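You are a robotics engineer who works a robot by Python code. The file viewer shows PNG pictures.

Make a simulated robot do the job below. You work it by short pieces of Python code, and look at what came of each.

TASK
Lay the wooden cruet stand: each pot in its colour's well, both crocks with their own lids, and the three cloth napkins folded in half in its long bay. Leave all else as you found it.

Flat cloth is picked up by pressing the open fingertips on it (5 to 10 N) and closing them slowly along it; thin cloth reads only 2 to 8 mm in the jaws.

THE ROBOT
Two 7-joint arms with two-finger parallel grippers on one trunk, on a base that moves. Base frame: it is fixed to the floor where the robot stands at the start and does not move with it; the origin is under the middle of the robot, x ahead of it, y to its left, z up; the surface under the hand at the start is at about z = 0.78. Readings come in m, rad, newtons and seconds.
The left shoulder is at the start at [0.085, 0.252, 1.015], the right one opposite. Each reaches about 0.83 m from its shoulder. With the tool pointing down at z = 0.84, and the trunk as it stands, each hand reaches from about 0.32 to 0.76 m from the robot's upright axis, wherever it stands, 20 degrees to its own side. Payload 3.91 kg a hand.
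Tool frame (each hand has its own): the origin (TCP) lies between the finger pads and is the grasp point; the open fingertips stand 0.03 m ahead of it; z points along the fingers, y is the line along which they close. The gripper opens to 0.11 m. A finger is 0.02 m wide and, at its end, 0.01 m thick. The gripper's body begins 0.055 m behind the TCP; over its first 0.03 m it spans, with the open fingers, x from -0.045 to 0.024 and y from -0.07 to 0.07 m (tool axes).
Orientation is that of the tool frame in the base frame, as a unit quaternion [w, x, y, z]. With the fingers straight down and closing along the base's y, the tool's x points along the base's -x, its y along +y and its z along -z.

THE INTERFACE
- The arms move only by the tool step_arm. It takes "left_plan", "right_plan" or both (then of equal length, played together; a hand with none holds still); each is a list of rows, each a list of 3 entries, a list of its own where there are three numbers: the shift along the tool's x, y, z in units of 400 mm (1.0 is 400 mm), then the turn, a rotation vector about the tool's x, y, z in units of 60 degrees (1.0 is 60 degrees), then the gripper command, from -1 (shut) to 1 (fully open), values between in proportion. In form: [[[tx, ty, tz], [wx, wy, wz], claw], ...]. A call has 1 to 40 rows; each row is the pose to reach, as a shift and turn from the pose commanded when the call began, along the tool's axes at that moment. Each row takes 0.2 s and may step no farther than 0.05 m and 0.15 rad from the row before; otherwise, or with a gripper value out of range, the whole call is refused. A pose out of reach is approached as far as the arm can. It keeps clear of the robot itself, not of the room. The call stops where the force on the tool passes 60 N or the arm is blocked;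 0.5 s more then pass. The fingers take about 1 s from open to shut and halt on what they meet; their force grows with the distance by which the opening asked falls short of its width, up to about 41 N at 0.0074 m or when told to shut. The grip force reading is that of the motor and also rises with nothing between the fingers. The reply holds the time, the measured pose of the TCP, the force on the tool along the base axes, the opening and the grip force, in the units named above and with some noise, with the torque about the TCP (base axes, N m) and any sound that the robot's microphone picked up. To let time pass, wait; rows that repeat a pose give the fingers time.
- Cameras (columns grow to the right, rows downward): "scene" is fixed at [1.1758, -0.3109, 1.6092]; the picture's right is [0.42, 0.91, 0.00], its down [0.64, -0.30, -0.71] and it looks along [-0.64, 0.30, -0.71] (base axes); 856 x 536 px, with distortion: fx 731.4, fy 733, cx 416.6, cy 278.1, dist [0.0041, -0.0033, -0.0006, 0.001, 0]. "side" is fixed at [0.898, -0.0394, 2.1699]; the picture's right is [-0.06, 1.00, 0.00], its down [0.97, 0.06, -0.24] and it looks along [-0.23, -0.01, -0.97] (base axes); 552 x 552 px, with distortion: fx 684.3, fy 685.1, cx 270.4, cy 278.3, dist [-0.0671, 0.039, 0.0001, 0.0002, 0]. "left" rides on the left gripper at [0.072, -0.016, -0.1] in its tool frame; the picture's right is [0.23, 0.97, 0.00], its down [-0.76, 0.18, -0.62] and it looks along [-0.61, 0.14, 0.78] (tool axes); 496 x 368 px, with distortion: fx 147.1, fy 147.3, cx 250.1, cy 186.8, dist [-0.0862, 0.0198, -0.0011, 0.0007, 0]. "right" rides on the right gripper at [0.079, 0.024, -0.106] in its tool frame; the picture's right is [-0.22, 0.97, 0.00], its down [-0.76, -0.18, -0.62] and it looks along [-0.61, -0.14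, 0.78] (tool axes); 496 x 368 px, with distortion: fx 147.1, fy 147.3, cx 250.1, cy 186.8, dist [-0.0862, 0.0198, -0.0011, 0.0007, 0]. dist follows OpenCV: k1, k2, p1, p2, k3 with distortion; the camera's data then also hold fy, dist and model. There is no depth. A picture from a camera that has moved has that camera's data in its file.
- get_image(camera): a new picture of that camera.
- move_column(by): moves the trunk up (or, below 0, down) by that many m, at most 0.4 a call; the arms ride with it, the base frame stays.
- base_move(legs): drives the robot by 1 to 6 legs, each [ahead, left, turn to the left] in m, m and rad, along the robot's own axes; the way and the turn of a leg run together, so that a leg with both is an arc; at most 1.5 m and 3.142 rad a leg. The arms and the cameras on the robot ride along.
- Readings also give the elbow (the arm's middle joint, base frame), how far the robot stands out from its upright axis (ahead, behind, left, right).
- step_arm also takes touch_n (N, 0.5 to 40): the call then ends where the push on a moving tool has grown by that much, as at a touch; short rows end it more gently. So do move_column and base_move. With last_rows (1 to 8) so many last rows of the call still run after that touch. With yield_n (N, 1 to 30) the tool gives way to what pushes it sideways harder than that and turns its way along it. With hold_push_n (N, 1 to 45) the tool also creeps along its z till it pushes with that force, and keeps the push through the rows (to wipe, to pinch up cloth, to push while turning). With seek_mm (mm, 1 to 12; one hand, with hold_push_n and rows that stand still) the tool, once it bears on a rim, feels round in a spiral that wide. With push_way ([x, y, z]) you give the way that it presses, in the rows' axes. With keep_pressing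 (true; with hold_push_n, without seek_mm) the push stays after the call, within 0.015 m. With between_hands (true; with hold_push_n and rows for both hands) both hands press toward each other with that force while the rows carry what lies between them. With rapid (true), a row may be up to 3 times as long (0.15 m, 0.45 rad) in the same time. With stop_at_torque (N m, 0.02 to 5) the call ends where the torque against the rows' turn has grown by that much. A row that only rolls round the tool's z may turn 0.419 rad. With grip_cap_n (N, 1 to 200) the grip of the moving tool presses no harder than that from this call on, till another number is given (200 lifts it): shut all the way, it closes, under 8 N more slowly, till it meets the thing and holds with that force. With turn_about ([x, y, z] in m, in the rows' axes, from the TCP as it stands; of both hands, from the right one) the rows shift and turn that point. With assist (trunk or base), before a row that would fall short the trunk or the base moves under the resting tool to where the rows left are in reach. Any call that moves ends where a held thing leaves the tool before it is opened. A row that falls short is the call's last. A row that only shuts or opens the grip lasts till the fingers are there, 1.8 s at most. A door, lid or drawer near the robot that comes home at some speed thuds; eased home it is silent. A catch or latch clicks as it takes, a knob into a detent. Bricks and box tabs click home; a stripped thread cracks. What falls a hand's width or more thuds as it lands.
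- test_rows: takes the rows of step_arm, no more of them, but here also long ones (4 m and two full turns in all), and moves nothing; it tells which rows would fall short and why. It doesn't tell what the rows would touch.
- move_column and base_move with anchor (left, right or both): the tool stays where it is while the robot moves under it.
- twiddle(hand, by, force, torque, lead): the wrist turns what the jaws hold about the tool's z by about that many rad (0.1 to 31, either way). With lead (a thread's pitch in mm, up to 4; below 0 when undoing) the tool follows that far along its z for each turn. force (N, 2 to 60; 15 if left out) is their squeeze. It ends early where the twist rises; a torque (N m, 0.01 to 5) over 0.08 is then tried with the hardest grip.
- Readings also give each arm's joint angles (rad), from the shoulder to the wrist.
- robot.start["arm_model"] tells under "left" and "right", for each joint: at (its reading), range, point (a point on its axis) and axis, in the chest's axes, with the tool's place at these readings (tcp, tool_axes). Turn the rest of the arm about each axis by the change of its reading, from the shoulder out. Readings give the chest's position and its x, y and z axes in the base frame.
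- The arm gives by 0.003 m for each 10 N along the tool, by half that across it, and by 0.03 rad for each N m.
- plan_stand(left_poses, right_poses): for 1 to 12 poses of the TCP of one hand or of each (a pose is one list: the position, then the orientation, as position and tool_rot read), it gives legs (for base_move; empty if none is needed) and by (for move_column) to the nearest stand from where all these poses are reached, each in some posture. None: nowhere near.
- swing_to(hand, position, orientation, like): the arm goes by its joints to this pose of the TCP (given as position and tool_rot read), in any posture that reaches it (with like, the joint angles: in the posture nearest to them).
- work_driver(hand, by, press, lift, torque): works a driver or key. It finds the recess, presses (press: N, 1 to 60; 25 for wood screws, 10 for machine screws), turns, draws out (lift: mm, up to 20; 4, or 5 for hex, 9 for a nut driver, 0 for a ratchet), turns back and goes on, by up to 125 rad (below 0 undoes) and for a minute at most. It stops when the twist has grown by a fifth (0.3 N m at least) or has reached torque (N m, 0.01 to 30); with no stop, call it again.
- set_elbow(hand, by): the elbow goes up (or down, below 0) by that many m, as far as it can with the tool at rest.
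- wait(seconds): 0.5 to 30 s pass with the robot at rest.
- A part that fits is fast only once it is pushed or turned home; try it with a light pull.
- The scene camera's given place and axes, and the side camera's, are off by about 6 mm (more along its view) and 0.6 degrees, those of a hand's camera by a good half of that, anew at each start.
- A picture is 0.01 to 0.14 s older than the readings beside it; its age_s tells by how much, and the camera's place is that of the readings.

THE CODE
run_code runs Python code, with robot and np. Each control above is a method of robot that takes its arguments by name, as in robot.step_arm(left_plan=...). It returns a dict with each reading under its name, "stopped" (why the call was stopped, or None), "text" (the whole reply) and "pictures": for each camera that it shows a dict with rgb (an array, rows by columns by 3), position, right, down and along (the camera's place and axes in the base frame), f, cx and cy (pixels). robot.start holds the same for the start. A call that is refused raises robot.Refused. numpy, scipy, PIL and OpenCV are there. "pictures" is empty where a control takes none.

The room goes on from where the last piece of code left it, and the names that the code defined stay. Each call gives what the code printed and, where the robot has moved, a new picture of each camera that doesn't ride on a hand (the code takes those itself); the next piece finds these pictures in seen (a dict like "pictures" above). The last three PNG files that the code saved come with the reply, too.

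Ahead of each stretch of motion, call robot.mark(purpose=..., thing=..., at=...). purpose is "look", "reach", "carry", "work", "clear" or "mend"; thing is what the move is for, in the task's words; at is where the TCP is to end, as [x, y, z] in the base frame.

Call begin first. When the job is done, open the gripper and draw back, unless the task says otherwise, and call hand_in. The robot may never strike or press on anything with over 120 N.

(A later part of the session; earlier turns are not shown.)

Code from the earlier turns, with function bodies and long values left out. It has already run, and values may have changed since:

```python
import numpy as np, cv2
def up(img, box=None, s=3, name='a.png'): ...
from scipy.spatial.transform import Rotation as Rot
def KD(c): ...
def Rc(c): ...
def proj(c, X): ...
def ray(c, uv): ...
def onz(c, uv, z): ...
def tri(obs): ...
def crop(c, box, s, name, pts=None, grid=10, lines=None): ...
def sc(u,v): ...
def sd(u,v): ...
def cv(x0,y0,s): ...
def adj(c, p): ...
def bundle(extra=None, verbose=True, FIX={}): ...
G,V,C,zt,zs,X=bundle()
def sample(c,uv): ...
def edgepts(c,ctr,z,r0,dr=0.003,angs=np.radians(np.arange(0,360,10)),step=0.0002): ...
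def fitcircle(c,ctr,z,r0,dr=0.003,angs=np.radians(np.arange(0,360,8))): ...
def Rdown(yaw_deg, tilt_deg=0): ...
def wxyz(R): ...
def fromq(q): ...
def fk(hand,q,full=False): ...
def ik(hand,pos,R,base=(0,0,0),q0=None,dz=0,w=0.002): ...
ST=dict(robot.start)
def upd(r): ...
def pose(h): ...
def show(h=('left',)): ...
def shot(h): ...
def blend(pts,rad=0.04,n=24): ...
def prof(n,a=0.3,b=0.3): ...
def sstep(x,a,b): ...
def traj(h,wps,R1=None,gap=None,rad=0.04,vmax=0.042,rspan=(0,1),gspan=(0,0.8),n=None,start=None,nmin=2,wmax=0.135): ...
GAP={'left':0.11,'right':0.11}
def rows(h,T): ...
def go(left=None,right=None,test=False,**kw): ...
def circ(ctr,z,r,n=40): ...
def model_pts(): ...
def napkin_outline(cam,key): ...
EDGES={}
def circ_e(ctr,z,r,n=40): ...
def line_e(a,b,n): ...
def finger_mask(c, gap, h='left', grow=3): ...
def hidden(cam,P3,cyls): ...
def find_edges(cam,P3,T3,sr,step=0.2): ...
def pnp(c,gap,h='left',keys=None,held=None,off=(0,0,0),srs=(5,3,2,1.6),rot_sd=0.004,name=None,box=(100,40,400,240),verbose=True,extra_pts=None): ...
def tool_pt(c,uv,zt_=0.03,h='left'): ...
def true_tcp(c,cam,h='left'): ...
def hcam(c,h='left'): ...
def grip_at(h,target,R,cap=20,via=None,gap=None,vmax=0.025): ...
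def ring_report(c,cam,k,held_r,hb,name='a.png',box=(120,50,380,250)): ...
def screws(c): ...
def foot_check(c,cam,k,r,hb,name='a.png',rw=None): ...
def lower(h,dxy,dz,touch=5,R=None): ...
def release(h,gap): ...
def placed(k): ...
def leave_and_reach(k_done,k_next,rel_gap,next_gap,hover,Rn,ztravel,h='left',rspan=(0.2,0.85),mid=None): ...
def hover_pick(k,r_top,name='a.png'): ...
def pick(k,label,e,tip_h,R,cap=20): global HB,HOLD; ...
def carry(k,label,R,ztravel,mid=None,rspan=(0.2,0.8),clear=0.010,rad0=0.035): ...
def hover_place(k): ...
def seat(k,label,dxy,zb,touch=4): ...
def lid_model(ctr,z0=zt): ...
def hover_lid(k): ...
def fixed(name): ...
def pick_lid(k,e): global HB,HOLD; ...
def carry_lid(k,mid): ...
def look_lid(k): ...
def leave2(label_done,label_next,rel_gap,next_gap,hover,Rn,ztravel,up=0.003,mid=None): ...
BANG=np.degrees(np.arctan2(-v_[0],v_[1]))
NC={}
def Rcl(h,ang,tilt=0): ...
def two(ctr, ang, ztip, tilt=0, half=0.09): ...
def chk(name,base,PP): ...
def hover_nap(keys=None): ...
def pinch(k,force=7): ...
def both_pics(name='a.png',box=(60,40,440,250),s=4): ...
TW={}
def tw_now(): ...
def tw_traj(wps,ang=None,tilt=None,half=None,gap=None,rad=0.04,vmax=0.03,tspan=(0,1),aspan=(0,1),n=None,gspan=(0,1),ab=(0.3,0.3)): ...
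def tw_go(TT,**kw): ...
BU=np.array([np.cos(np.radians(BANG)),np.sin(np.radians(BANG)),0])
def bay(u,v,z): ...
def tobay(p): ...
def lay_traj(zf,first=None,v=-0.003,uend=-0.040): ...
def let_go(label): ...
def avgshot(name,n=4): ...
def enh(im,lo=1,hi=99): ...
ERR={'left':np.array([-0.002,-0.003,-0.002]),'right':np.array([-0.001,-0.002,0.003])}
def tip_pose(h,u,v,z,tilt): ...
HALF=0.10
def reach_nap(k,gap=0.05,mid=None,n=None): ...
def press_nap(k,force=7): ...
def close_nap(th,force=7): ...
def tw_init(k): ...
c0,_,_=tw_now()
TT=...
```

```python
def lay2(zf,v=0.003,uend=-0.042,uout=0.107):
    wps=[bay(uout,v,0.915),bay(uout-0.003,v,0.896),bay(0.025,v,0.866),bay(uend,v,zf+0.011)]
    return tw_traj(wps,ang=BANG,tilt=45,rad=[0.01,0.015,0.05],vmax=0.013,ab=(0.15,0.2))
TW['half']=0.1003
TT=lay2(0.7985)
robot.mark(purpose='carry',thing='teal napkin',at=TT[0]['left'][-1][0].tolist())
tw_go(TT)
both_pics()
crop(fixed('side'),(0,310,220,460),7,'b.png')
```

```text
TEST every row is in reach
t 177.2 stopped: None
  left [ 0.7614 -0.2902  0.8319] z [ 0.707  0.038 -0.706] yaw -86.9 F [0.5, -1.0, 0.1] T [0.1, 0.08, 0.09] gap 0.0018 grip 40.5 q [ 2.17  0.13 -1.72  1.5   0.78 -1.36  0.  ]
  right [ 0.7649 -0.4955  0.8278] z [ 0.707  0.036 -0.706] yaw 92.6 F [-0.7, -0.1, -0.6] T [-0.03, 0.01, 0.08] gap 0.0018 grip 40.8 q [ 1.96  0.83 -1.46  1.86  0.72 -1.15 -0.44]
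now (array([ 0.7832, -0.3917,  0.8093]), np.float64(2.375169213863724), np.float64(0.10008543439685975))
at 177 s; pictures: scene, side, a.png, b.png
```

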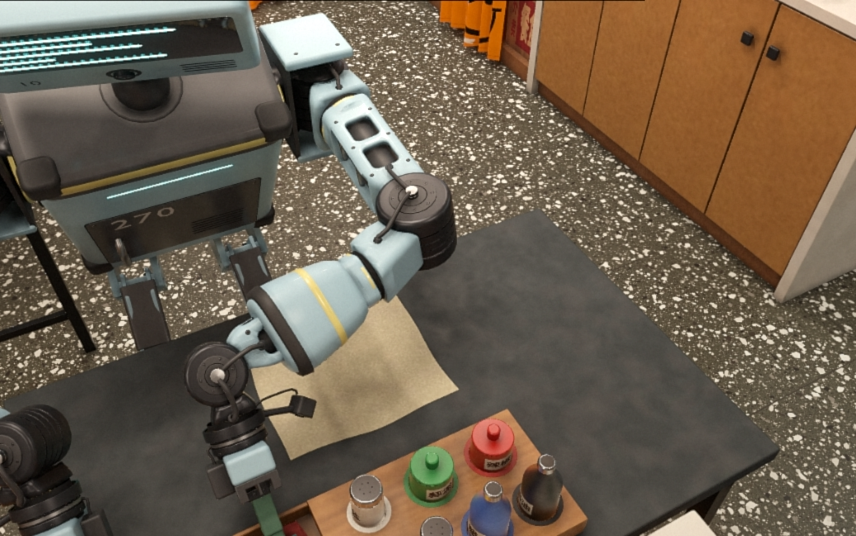

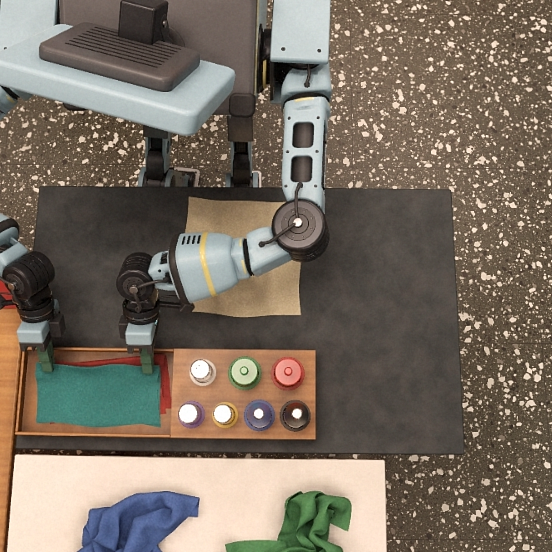

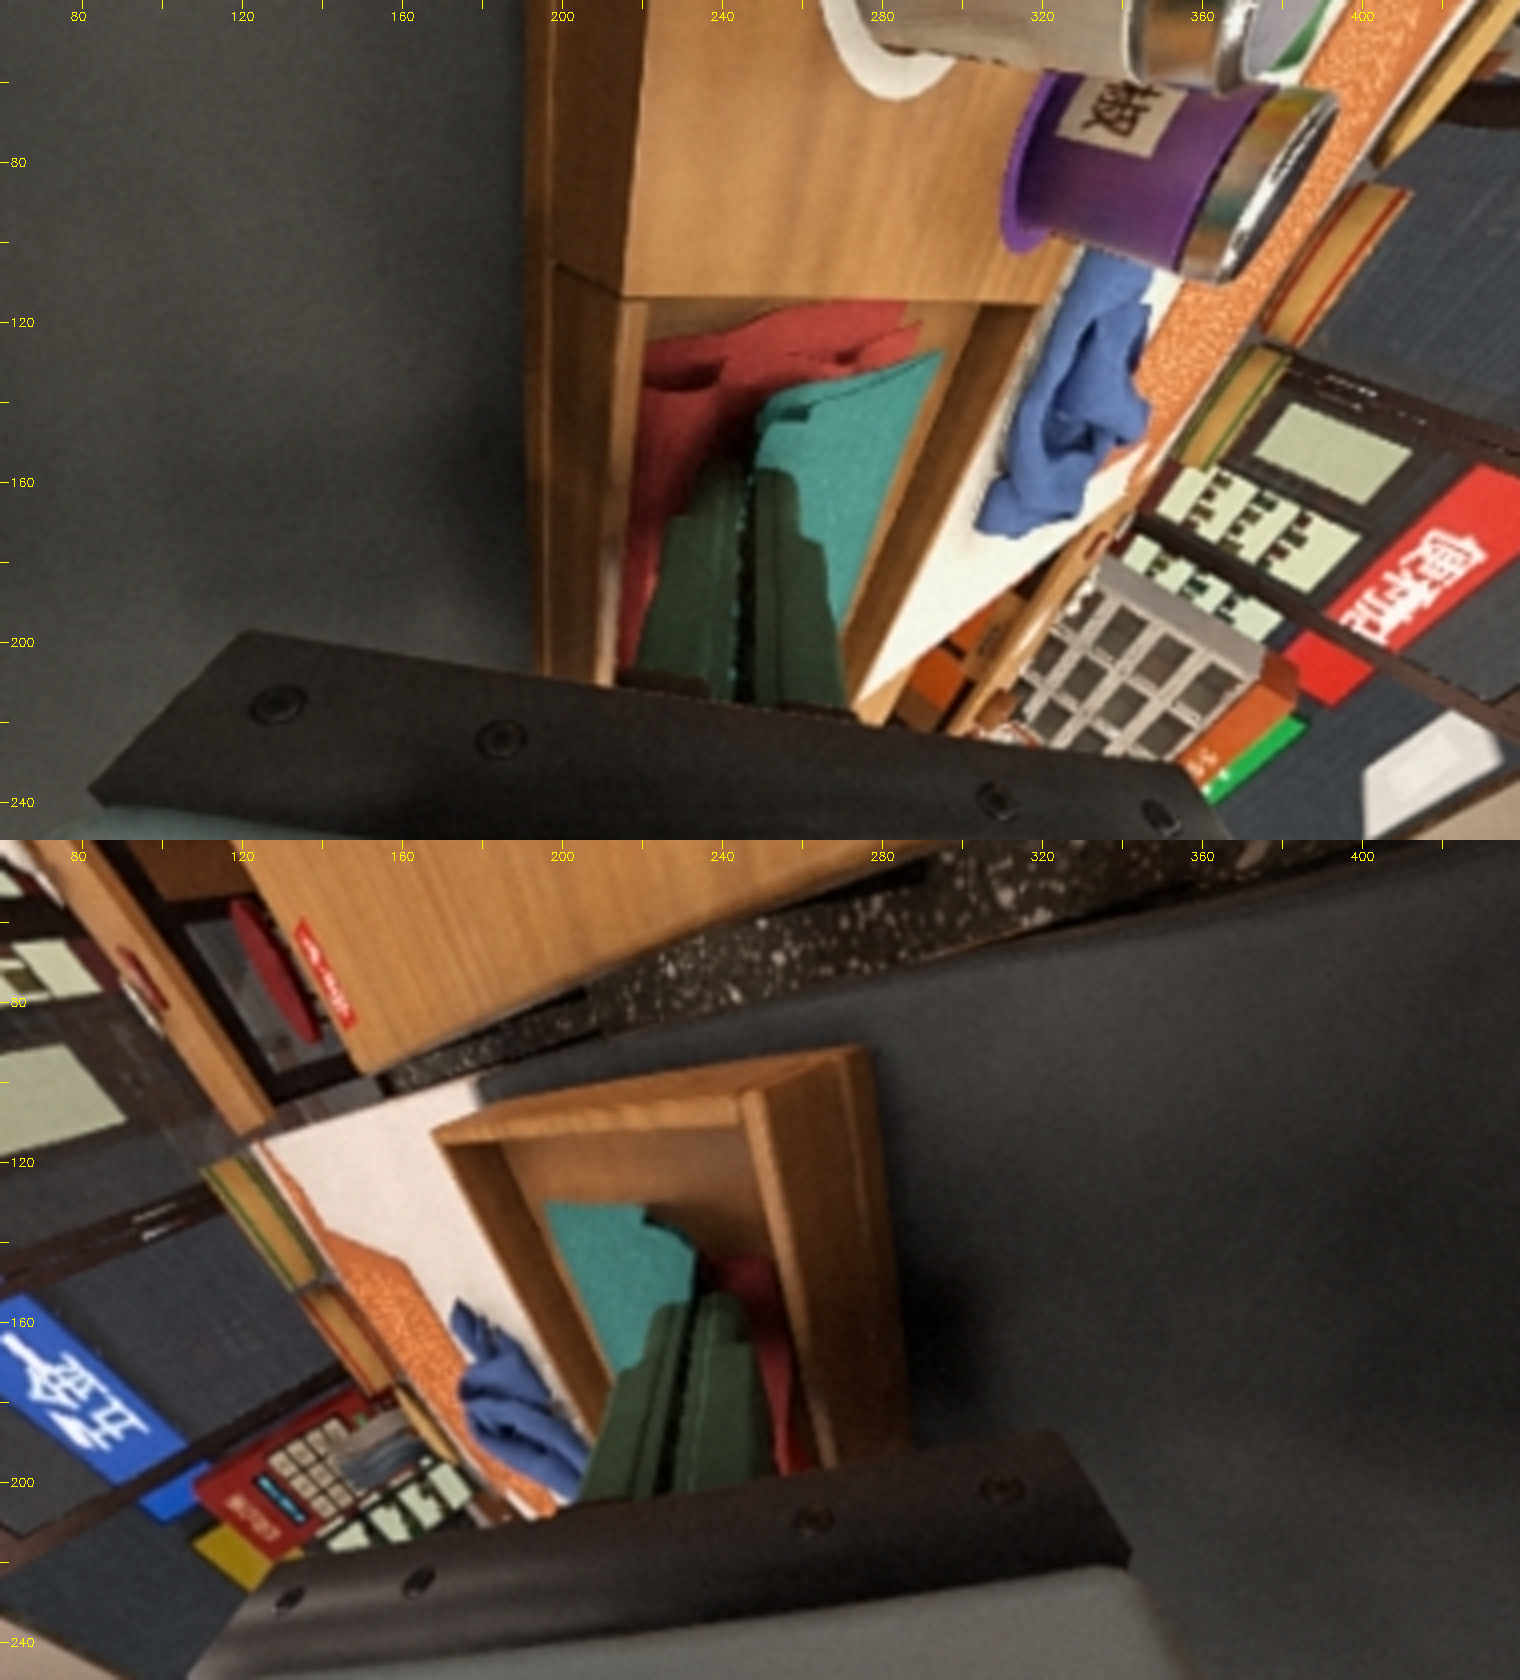

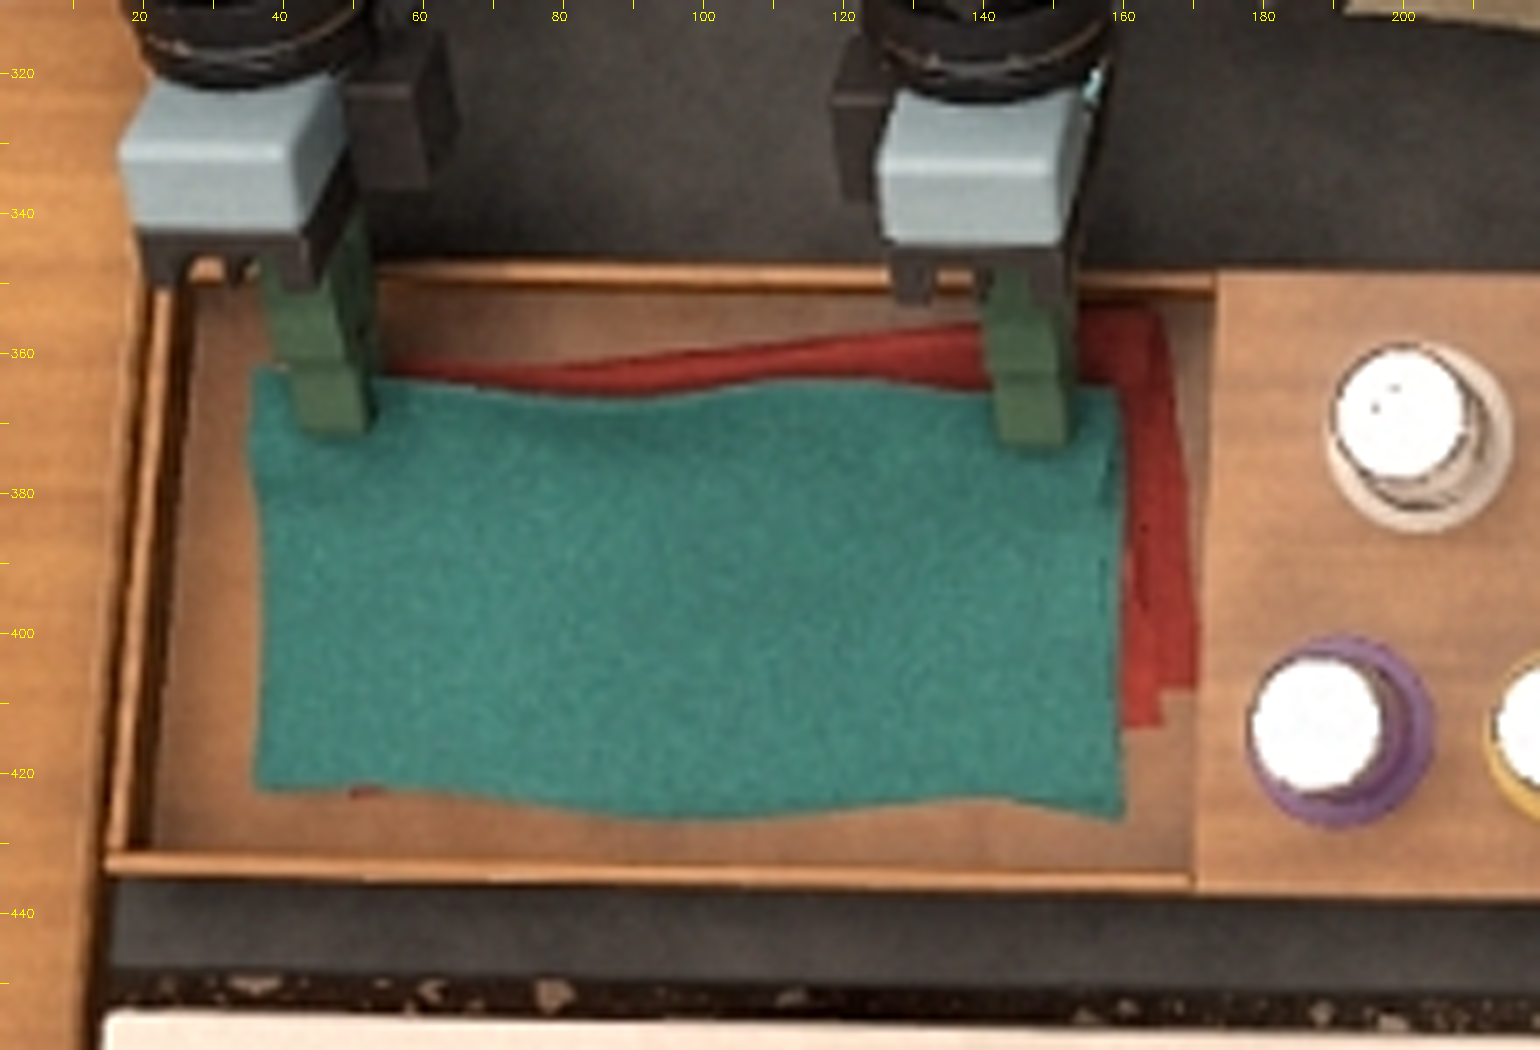

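```python
def let_go(label,back=0.07):
    n_=(BU+np.array([0,0,1]))*0.7071; d=-BU*0.69+np.array([0,0,0.724])
    robot.mark(purpose='clear',thing=label,at=(pose('left')[0]+n_*0.010+d*back).tolist())
    T={}
    for h in('left','right'):
        p,R=pose(h)
        T[h]=[(p+n_*0.004,R,0.0),(p+n_*0.008,R,0.011),(p+n_*0.010,R,0.022)]
        T[h]+=[(p+n_*0.010+d*back*x,R,0.022+0.012*sstep(x,0.55,1)) for x in prof(7,0.5,0.3)]
    return go(T['left'],T['right'])
let_go('teal napkin')
Dn=fixed('side'); crop(Dn,(0,310,220,460),7,'b.png')
both_pics()
```

```text
t 180.1 stopped: None
  left [ 0.721  -0.2915  0.8897] z [ 0.708  0.036 -0.706] yaw -87.1 F [0.2, -0.9, 0.3] T [0.09, 0.02, 0.08] gap 0.033 grip 0.1 q [ 2.26  0.16 -1.66  1.67  0.86 -1.5   0.04]
  right [ 0.7235 -0.4967  0.8858] z [ 0.709  0.033 -0.705] yaw 92.6 F [-1.3, 0.1, -1.0] T [-0.05, -0.11, 0.06] gap 0.0338 grip 0.0 q [ 2.04  0.91 -1.4   2.04  0.81 -1.3  -0.42]
at 180 s; pictures: scene, side, b.png, a.png
```

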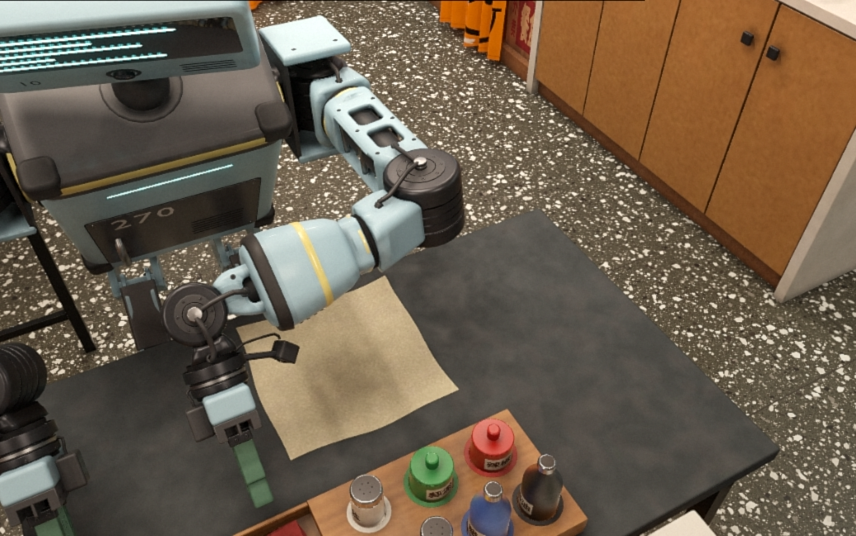

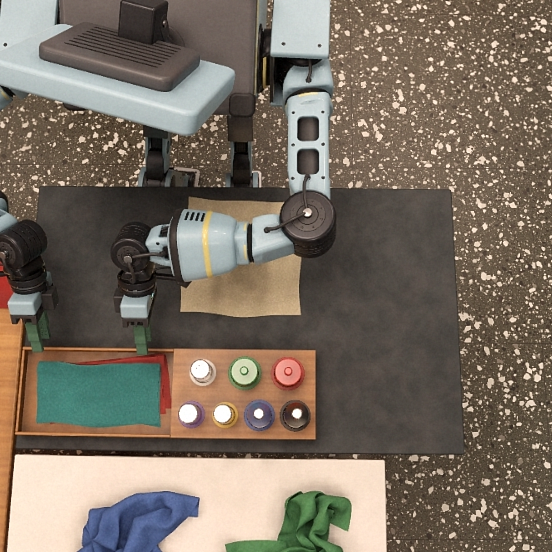

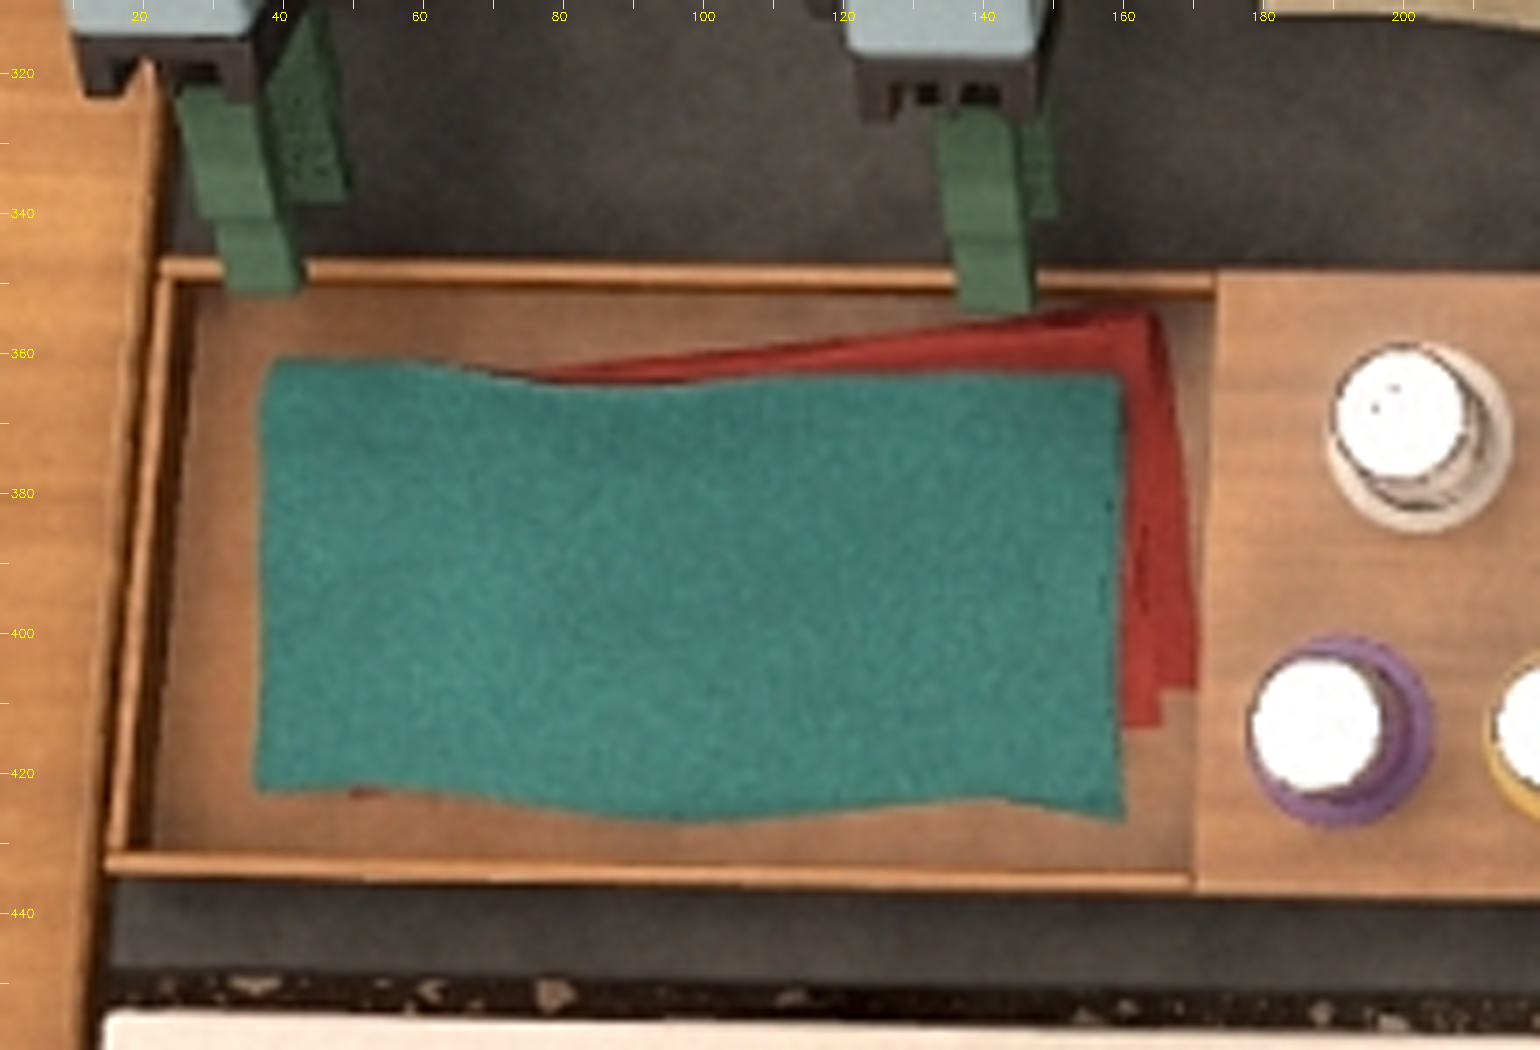

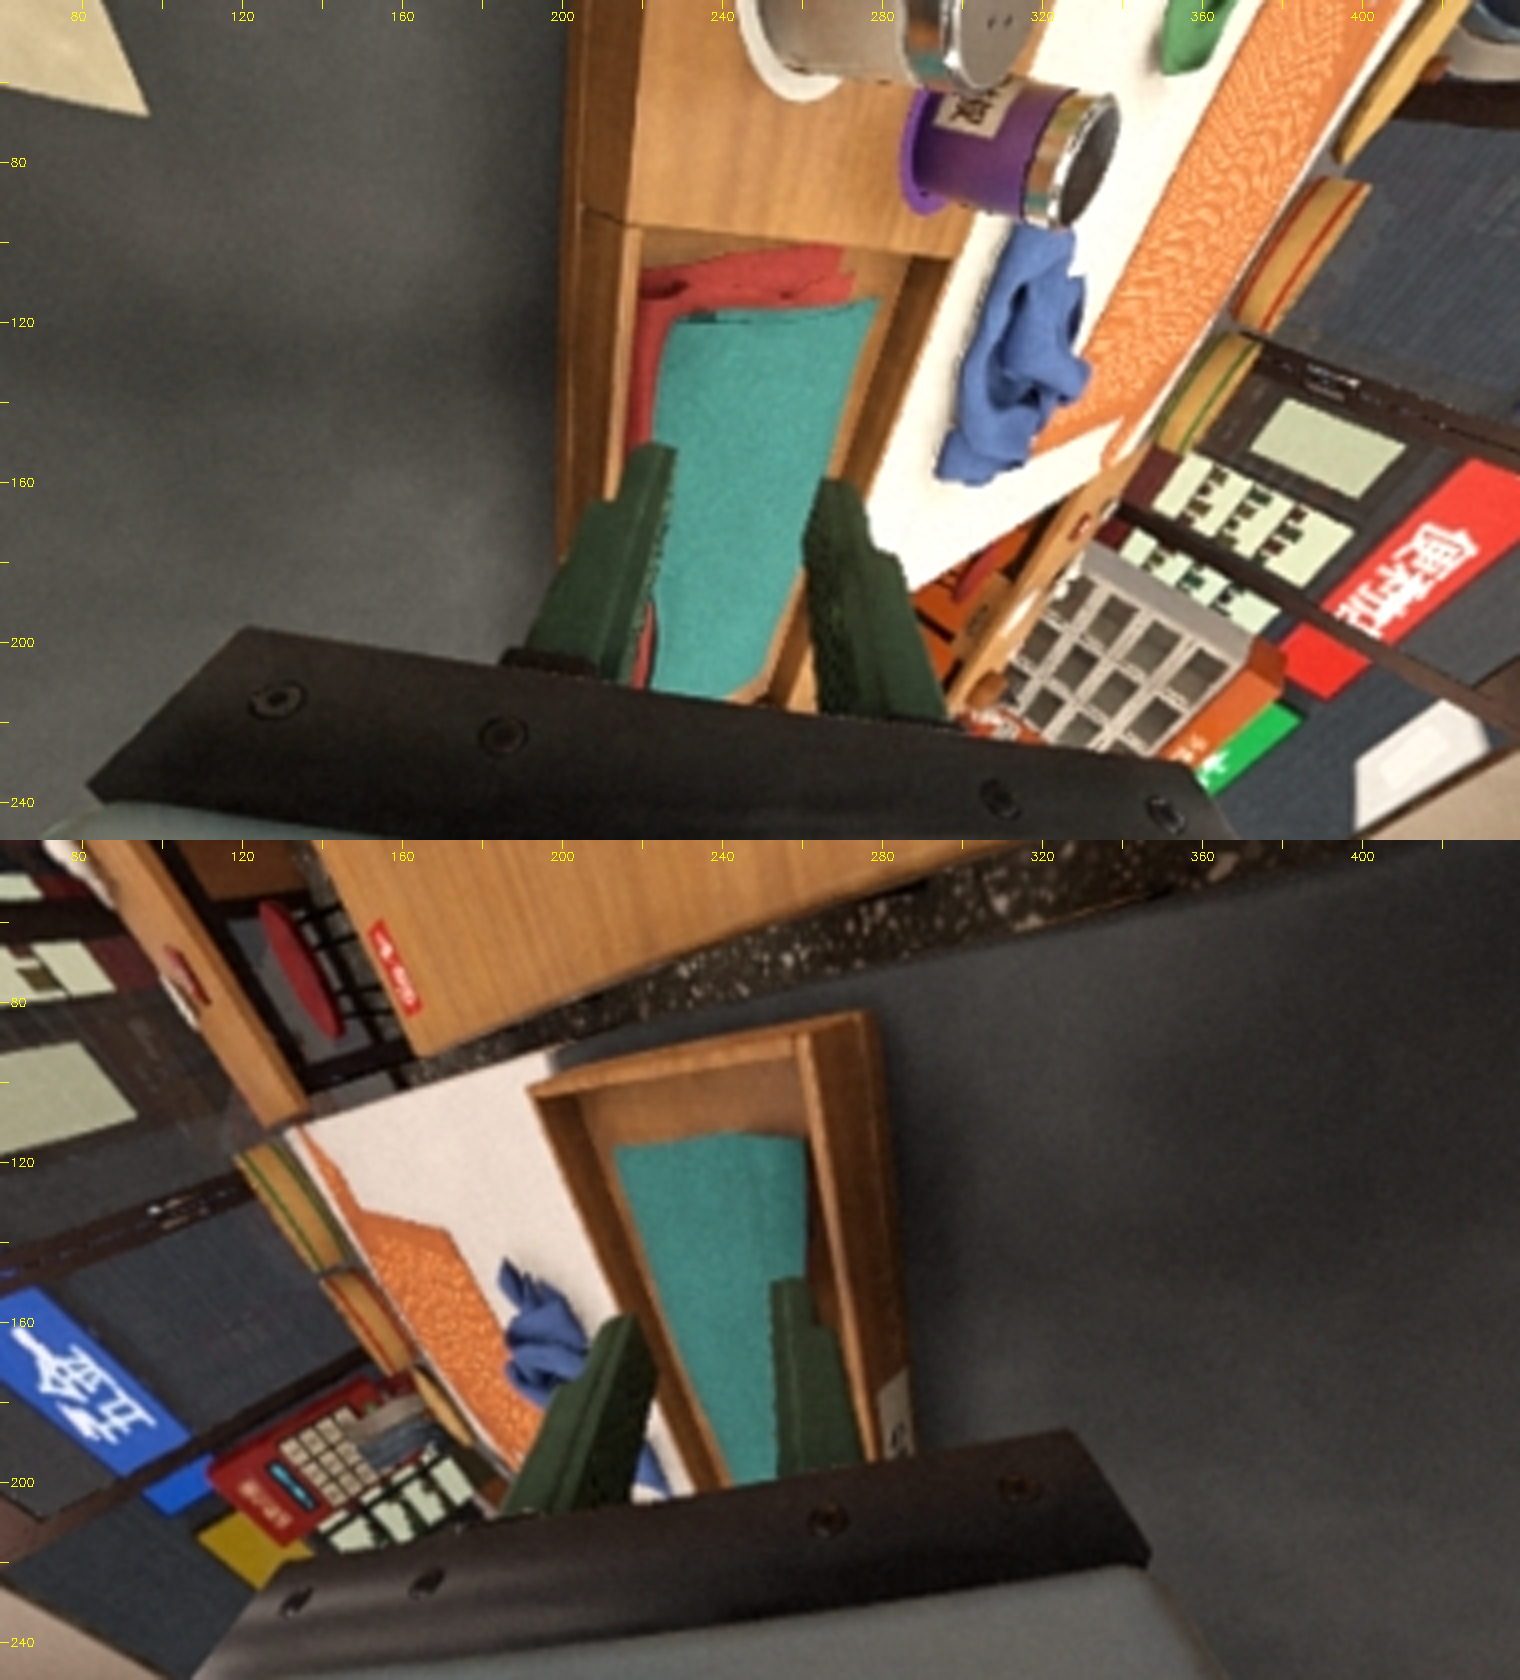

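```python
EDGES.pop('nap_teal',None)
ERR={'left':np.array([-0.003,-0.004,0.0]),'right':np.array([-0.0005,0.001,0.003])}
reach_nap('beige',mid=[np.array([-0.08,0.03,0.01])])
hover_nap(['nap_beige'])
```

```text
TEST every row is in reach
t 183.2 stopped: None
  left [ 0.5232 -0.0188  0.8339] z [-0.001  0.001 -1.   ] yaw -88.3 F [-0.5, -0.5, -0.3] T [0.08, -0.08, 0.0] gap 0.0502 grip 0.0 q [ 2.12  1.07 -1.49  2.29  1.57 -1.62 -0.33]
  right [ 0.5276 -0.2232  0.8304] z [ 0.001 -0.001 -1.   ] yaw 91.9 F [-0.6, -0.3, 0.1] T [-0.07, -0.01, 0.07] gap 0.0497 grip 0.1 q [ 2.08  0.11 -1.47  1.82  1.49 -1.69  0.1 ]
pnp n 45 med 0.23 rot deg [ 0.01  0.07 -0.13] shift mm [-2.1 -3.8  0.6]
left true [ 0.521  -0.0226  0.8345] err [-0.0022 -0.0038  0.0006] z [-0.001  0.001 -1.   ]
pnp n 35 med 0.2 rot deg [-0.02 -0.01 -0.04] shift mm [-0.9  2.2  3.4]
right true [ 0.5267 -0.221   0.8337] err [-0.0009  0.0022  0.0033] z [ 0.001 -0.002 -1.   ]
at 183 s; pictures: scene, side, a.png
```

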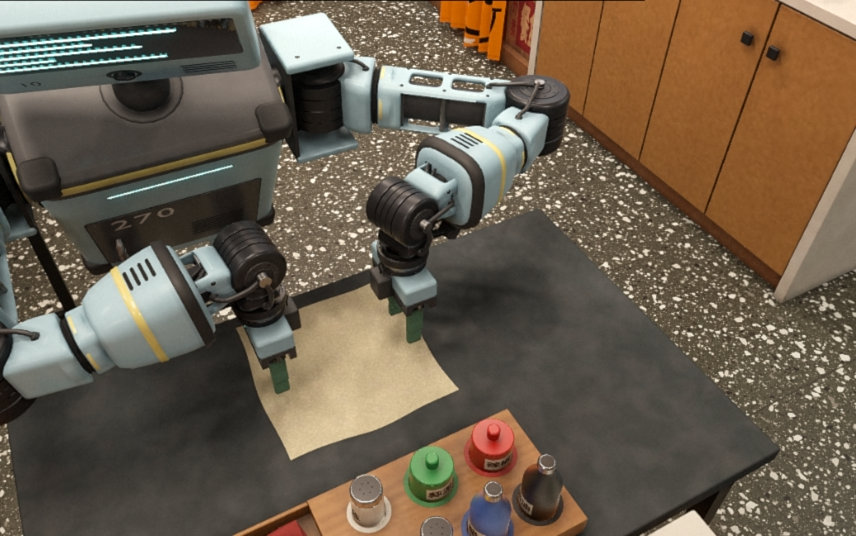

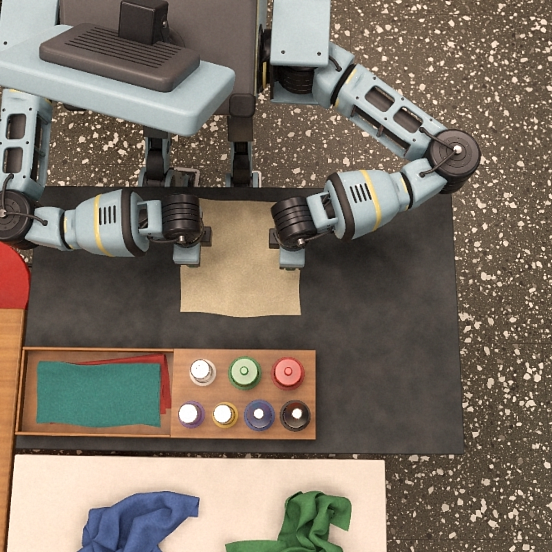

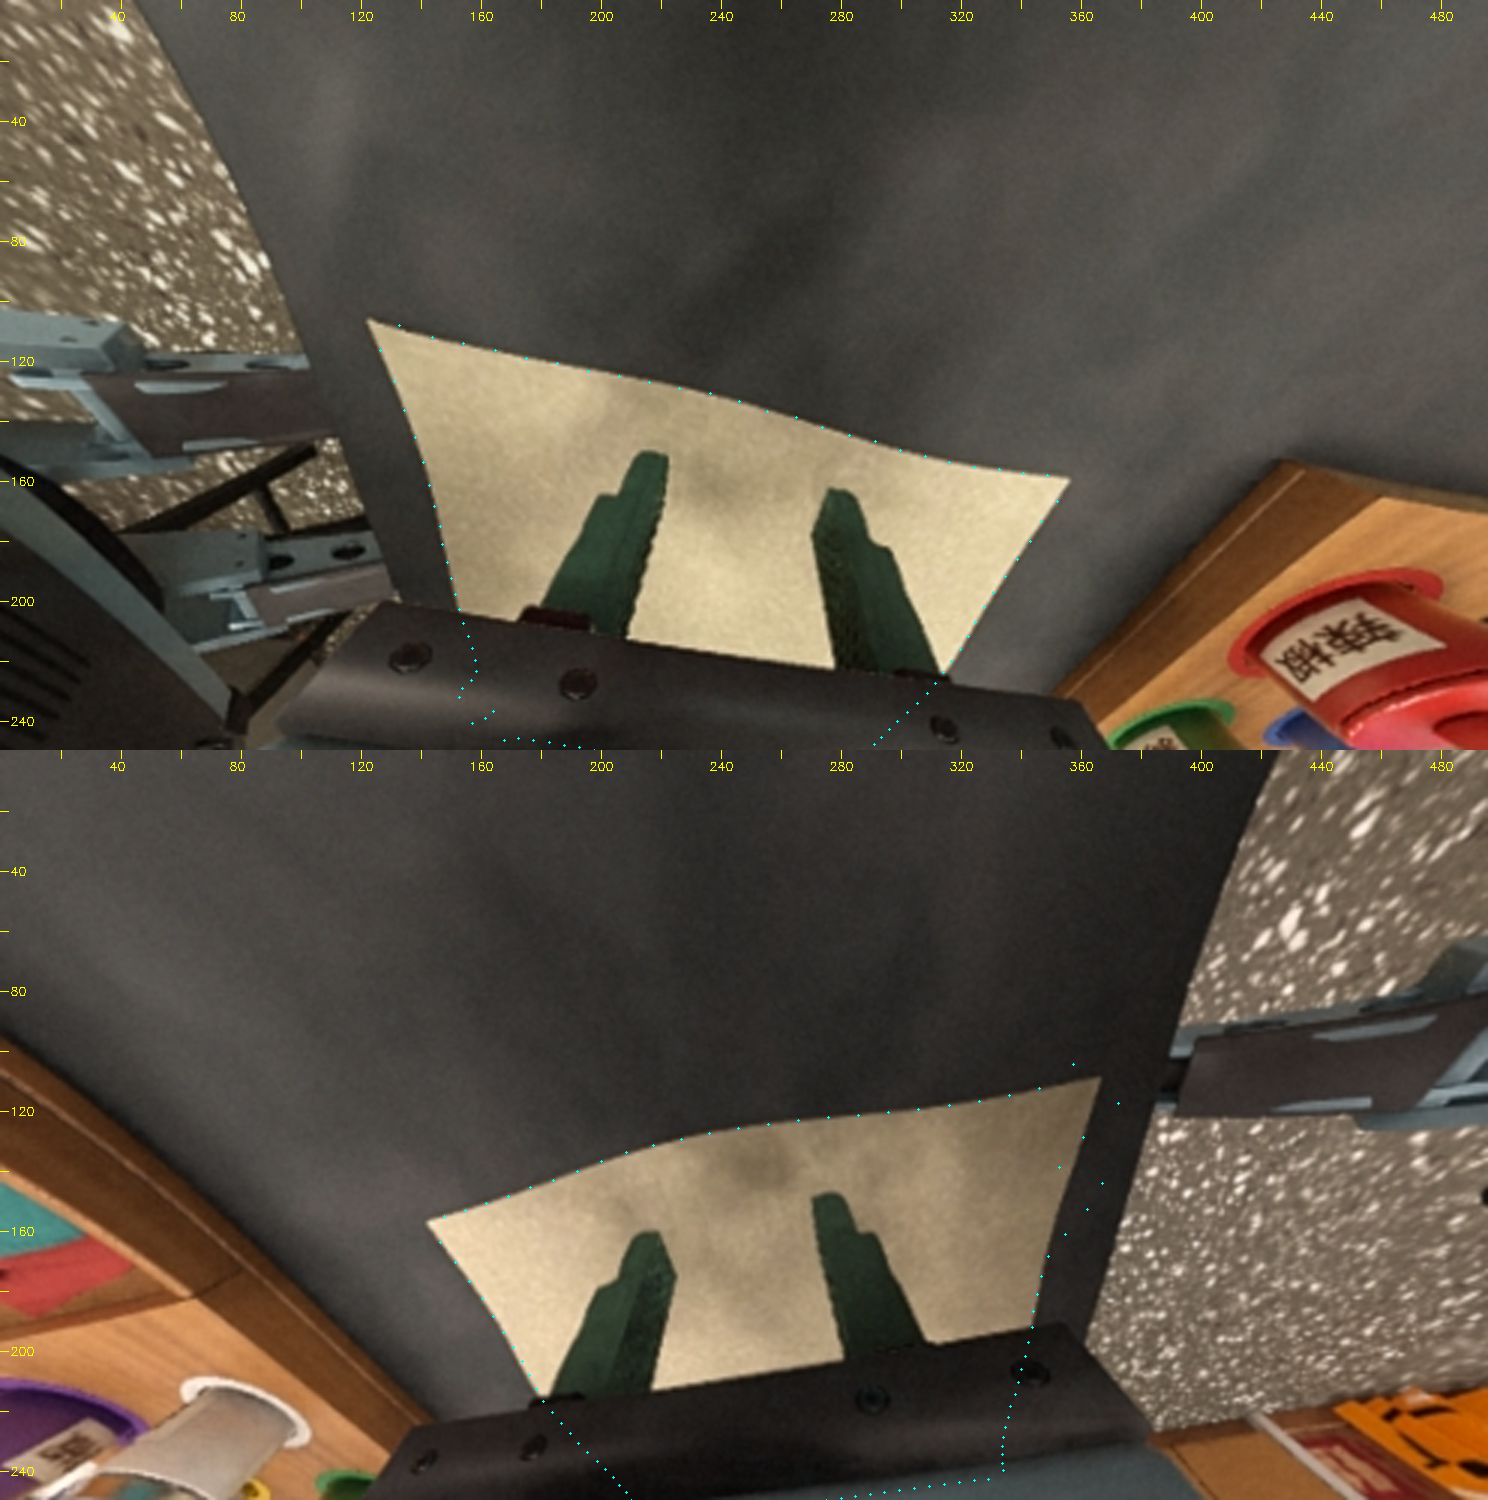

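```python
print(pose('left'),pose('right'))
press_nap('beige')
```

```text
(array([ 0.5232, -0.0188,  0.8339]), Rotation.from_matrix(array([[-0.0297,  0.9996, -0.0014],
                            [ 0.9996,  0.0297,  0.0014],
                            [ 0.0014, -0.0014, -1.    ]]))) (array([ 0.5276, -0.2232,  0.8304]), Rotation.from_matrix(array([[ 0.0339, -0.9994,  0.0014],
                            [-0.9994, -0.0339, -0.0014],
                            [ 0.0014, -0.0014, -1.    ]])))
t 184.4 stopped: None
  left [ 0.5231 -0.0195  0.8137] z [-0.001  0.001 -1.   ] yaw -88.3 F [-0.7, -0.6, -0.6] T [0.07, -0.11, 0.0] gap 0.0502 grip 0.0 q [ 2.08  1.07 -1.51  2.29  1.52 -1.59 -0.32]
  right [ 0.5272 -0.2251  0.8114] z [ 0.001 -0.001 -1.   ] yaw 91.9 F [-0.7, -0.5, -0.5] T [-0.04, -0.02, 0.08] gap 0.0497 grip 0.0 q [ 2.05  0.12 -1.49  1.82  1.46 -1.66  0.09]
t 185.6 stopped: None
  left [ 0.5229 -0.0198  0.8131] z [-0.     0.006 -1.   ] yaw -88.3 F [-0.9, 0.3, 7.5] T [0.15, -0.07, -0.01] gap 0.0502 grip 0.0 q [ 2.08  1.07 -1.51  2.29  1.51 -1.59 -0.32]
  right [ 0.5272 -0.2253  0.8087] z [ 0. -0. -1.] yaw 91.6 F [0.0, -0.6, 6.7] T [-0.15, 0.08, 0.18] gap 0.0497 grip 0.1 q [ 2.04  0.12 -1.5   1.82  1.45 -1.66  0.09]
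left dF [-0.2  0.9  8.1] dM [ 0.08  0.04 -0.01] centre of pressure x (mm) -4.2
right dF [ 0.7 -0.1  7.2] dM [-0.11  0.1   0.1 ] centre of pressure x (mm) -16.8
at 186 s; pictures: scene, side
```

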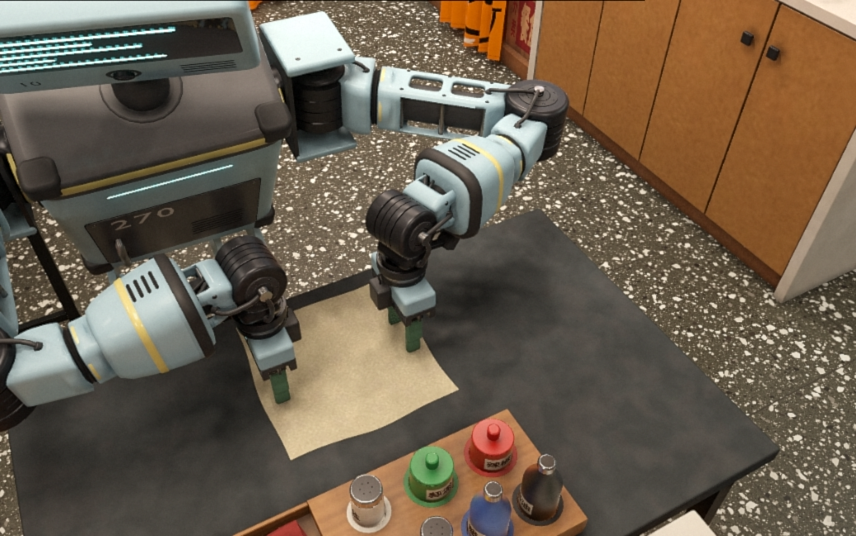

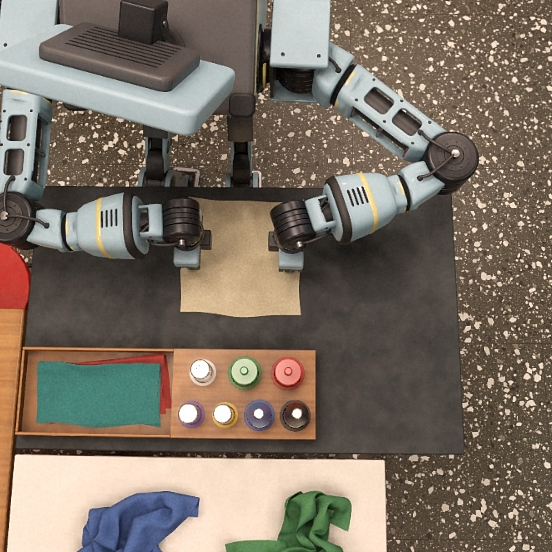

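```python
close_nap({'left':0.001,'right':0.0035})
both_pics()
```

```text
t 191.2 stopped: None
  left [ 0.5236 -0.02    0.813 ] z [-0.     0.003 -1.   ] yaw -88.1 F [-0.4, 0.2, 6.6] T [0.08, -0.11, 0.0] gap 0.0018 grip 40.8 q [ 2.07  1.06 -1.5   2.28  1.52 -1.59 -0.32]
  right [ 0.5272 -0.2251  0.8086] z [-0.     0.003 -1.   ] yaw 91.8 F [-1.1, -0.4, 6.6] T [-0.14, -0.03, 0.06] gap 0.0018 grip 40.8 q [ 2.04  0.12 -1.49  1.82  1.45 -1.66  0.09]
at 191 s; pictures: scene, side, a.png
```

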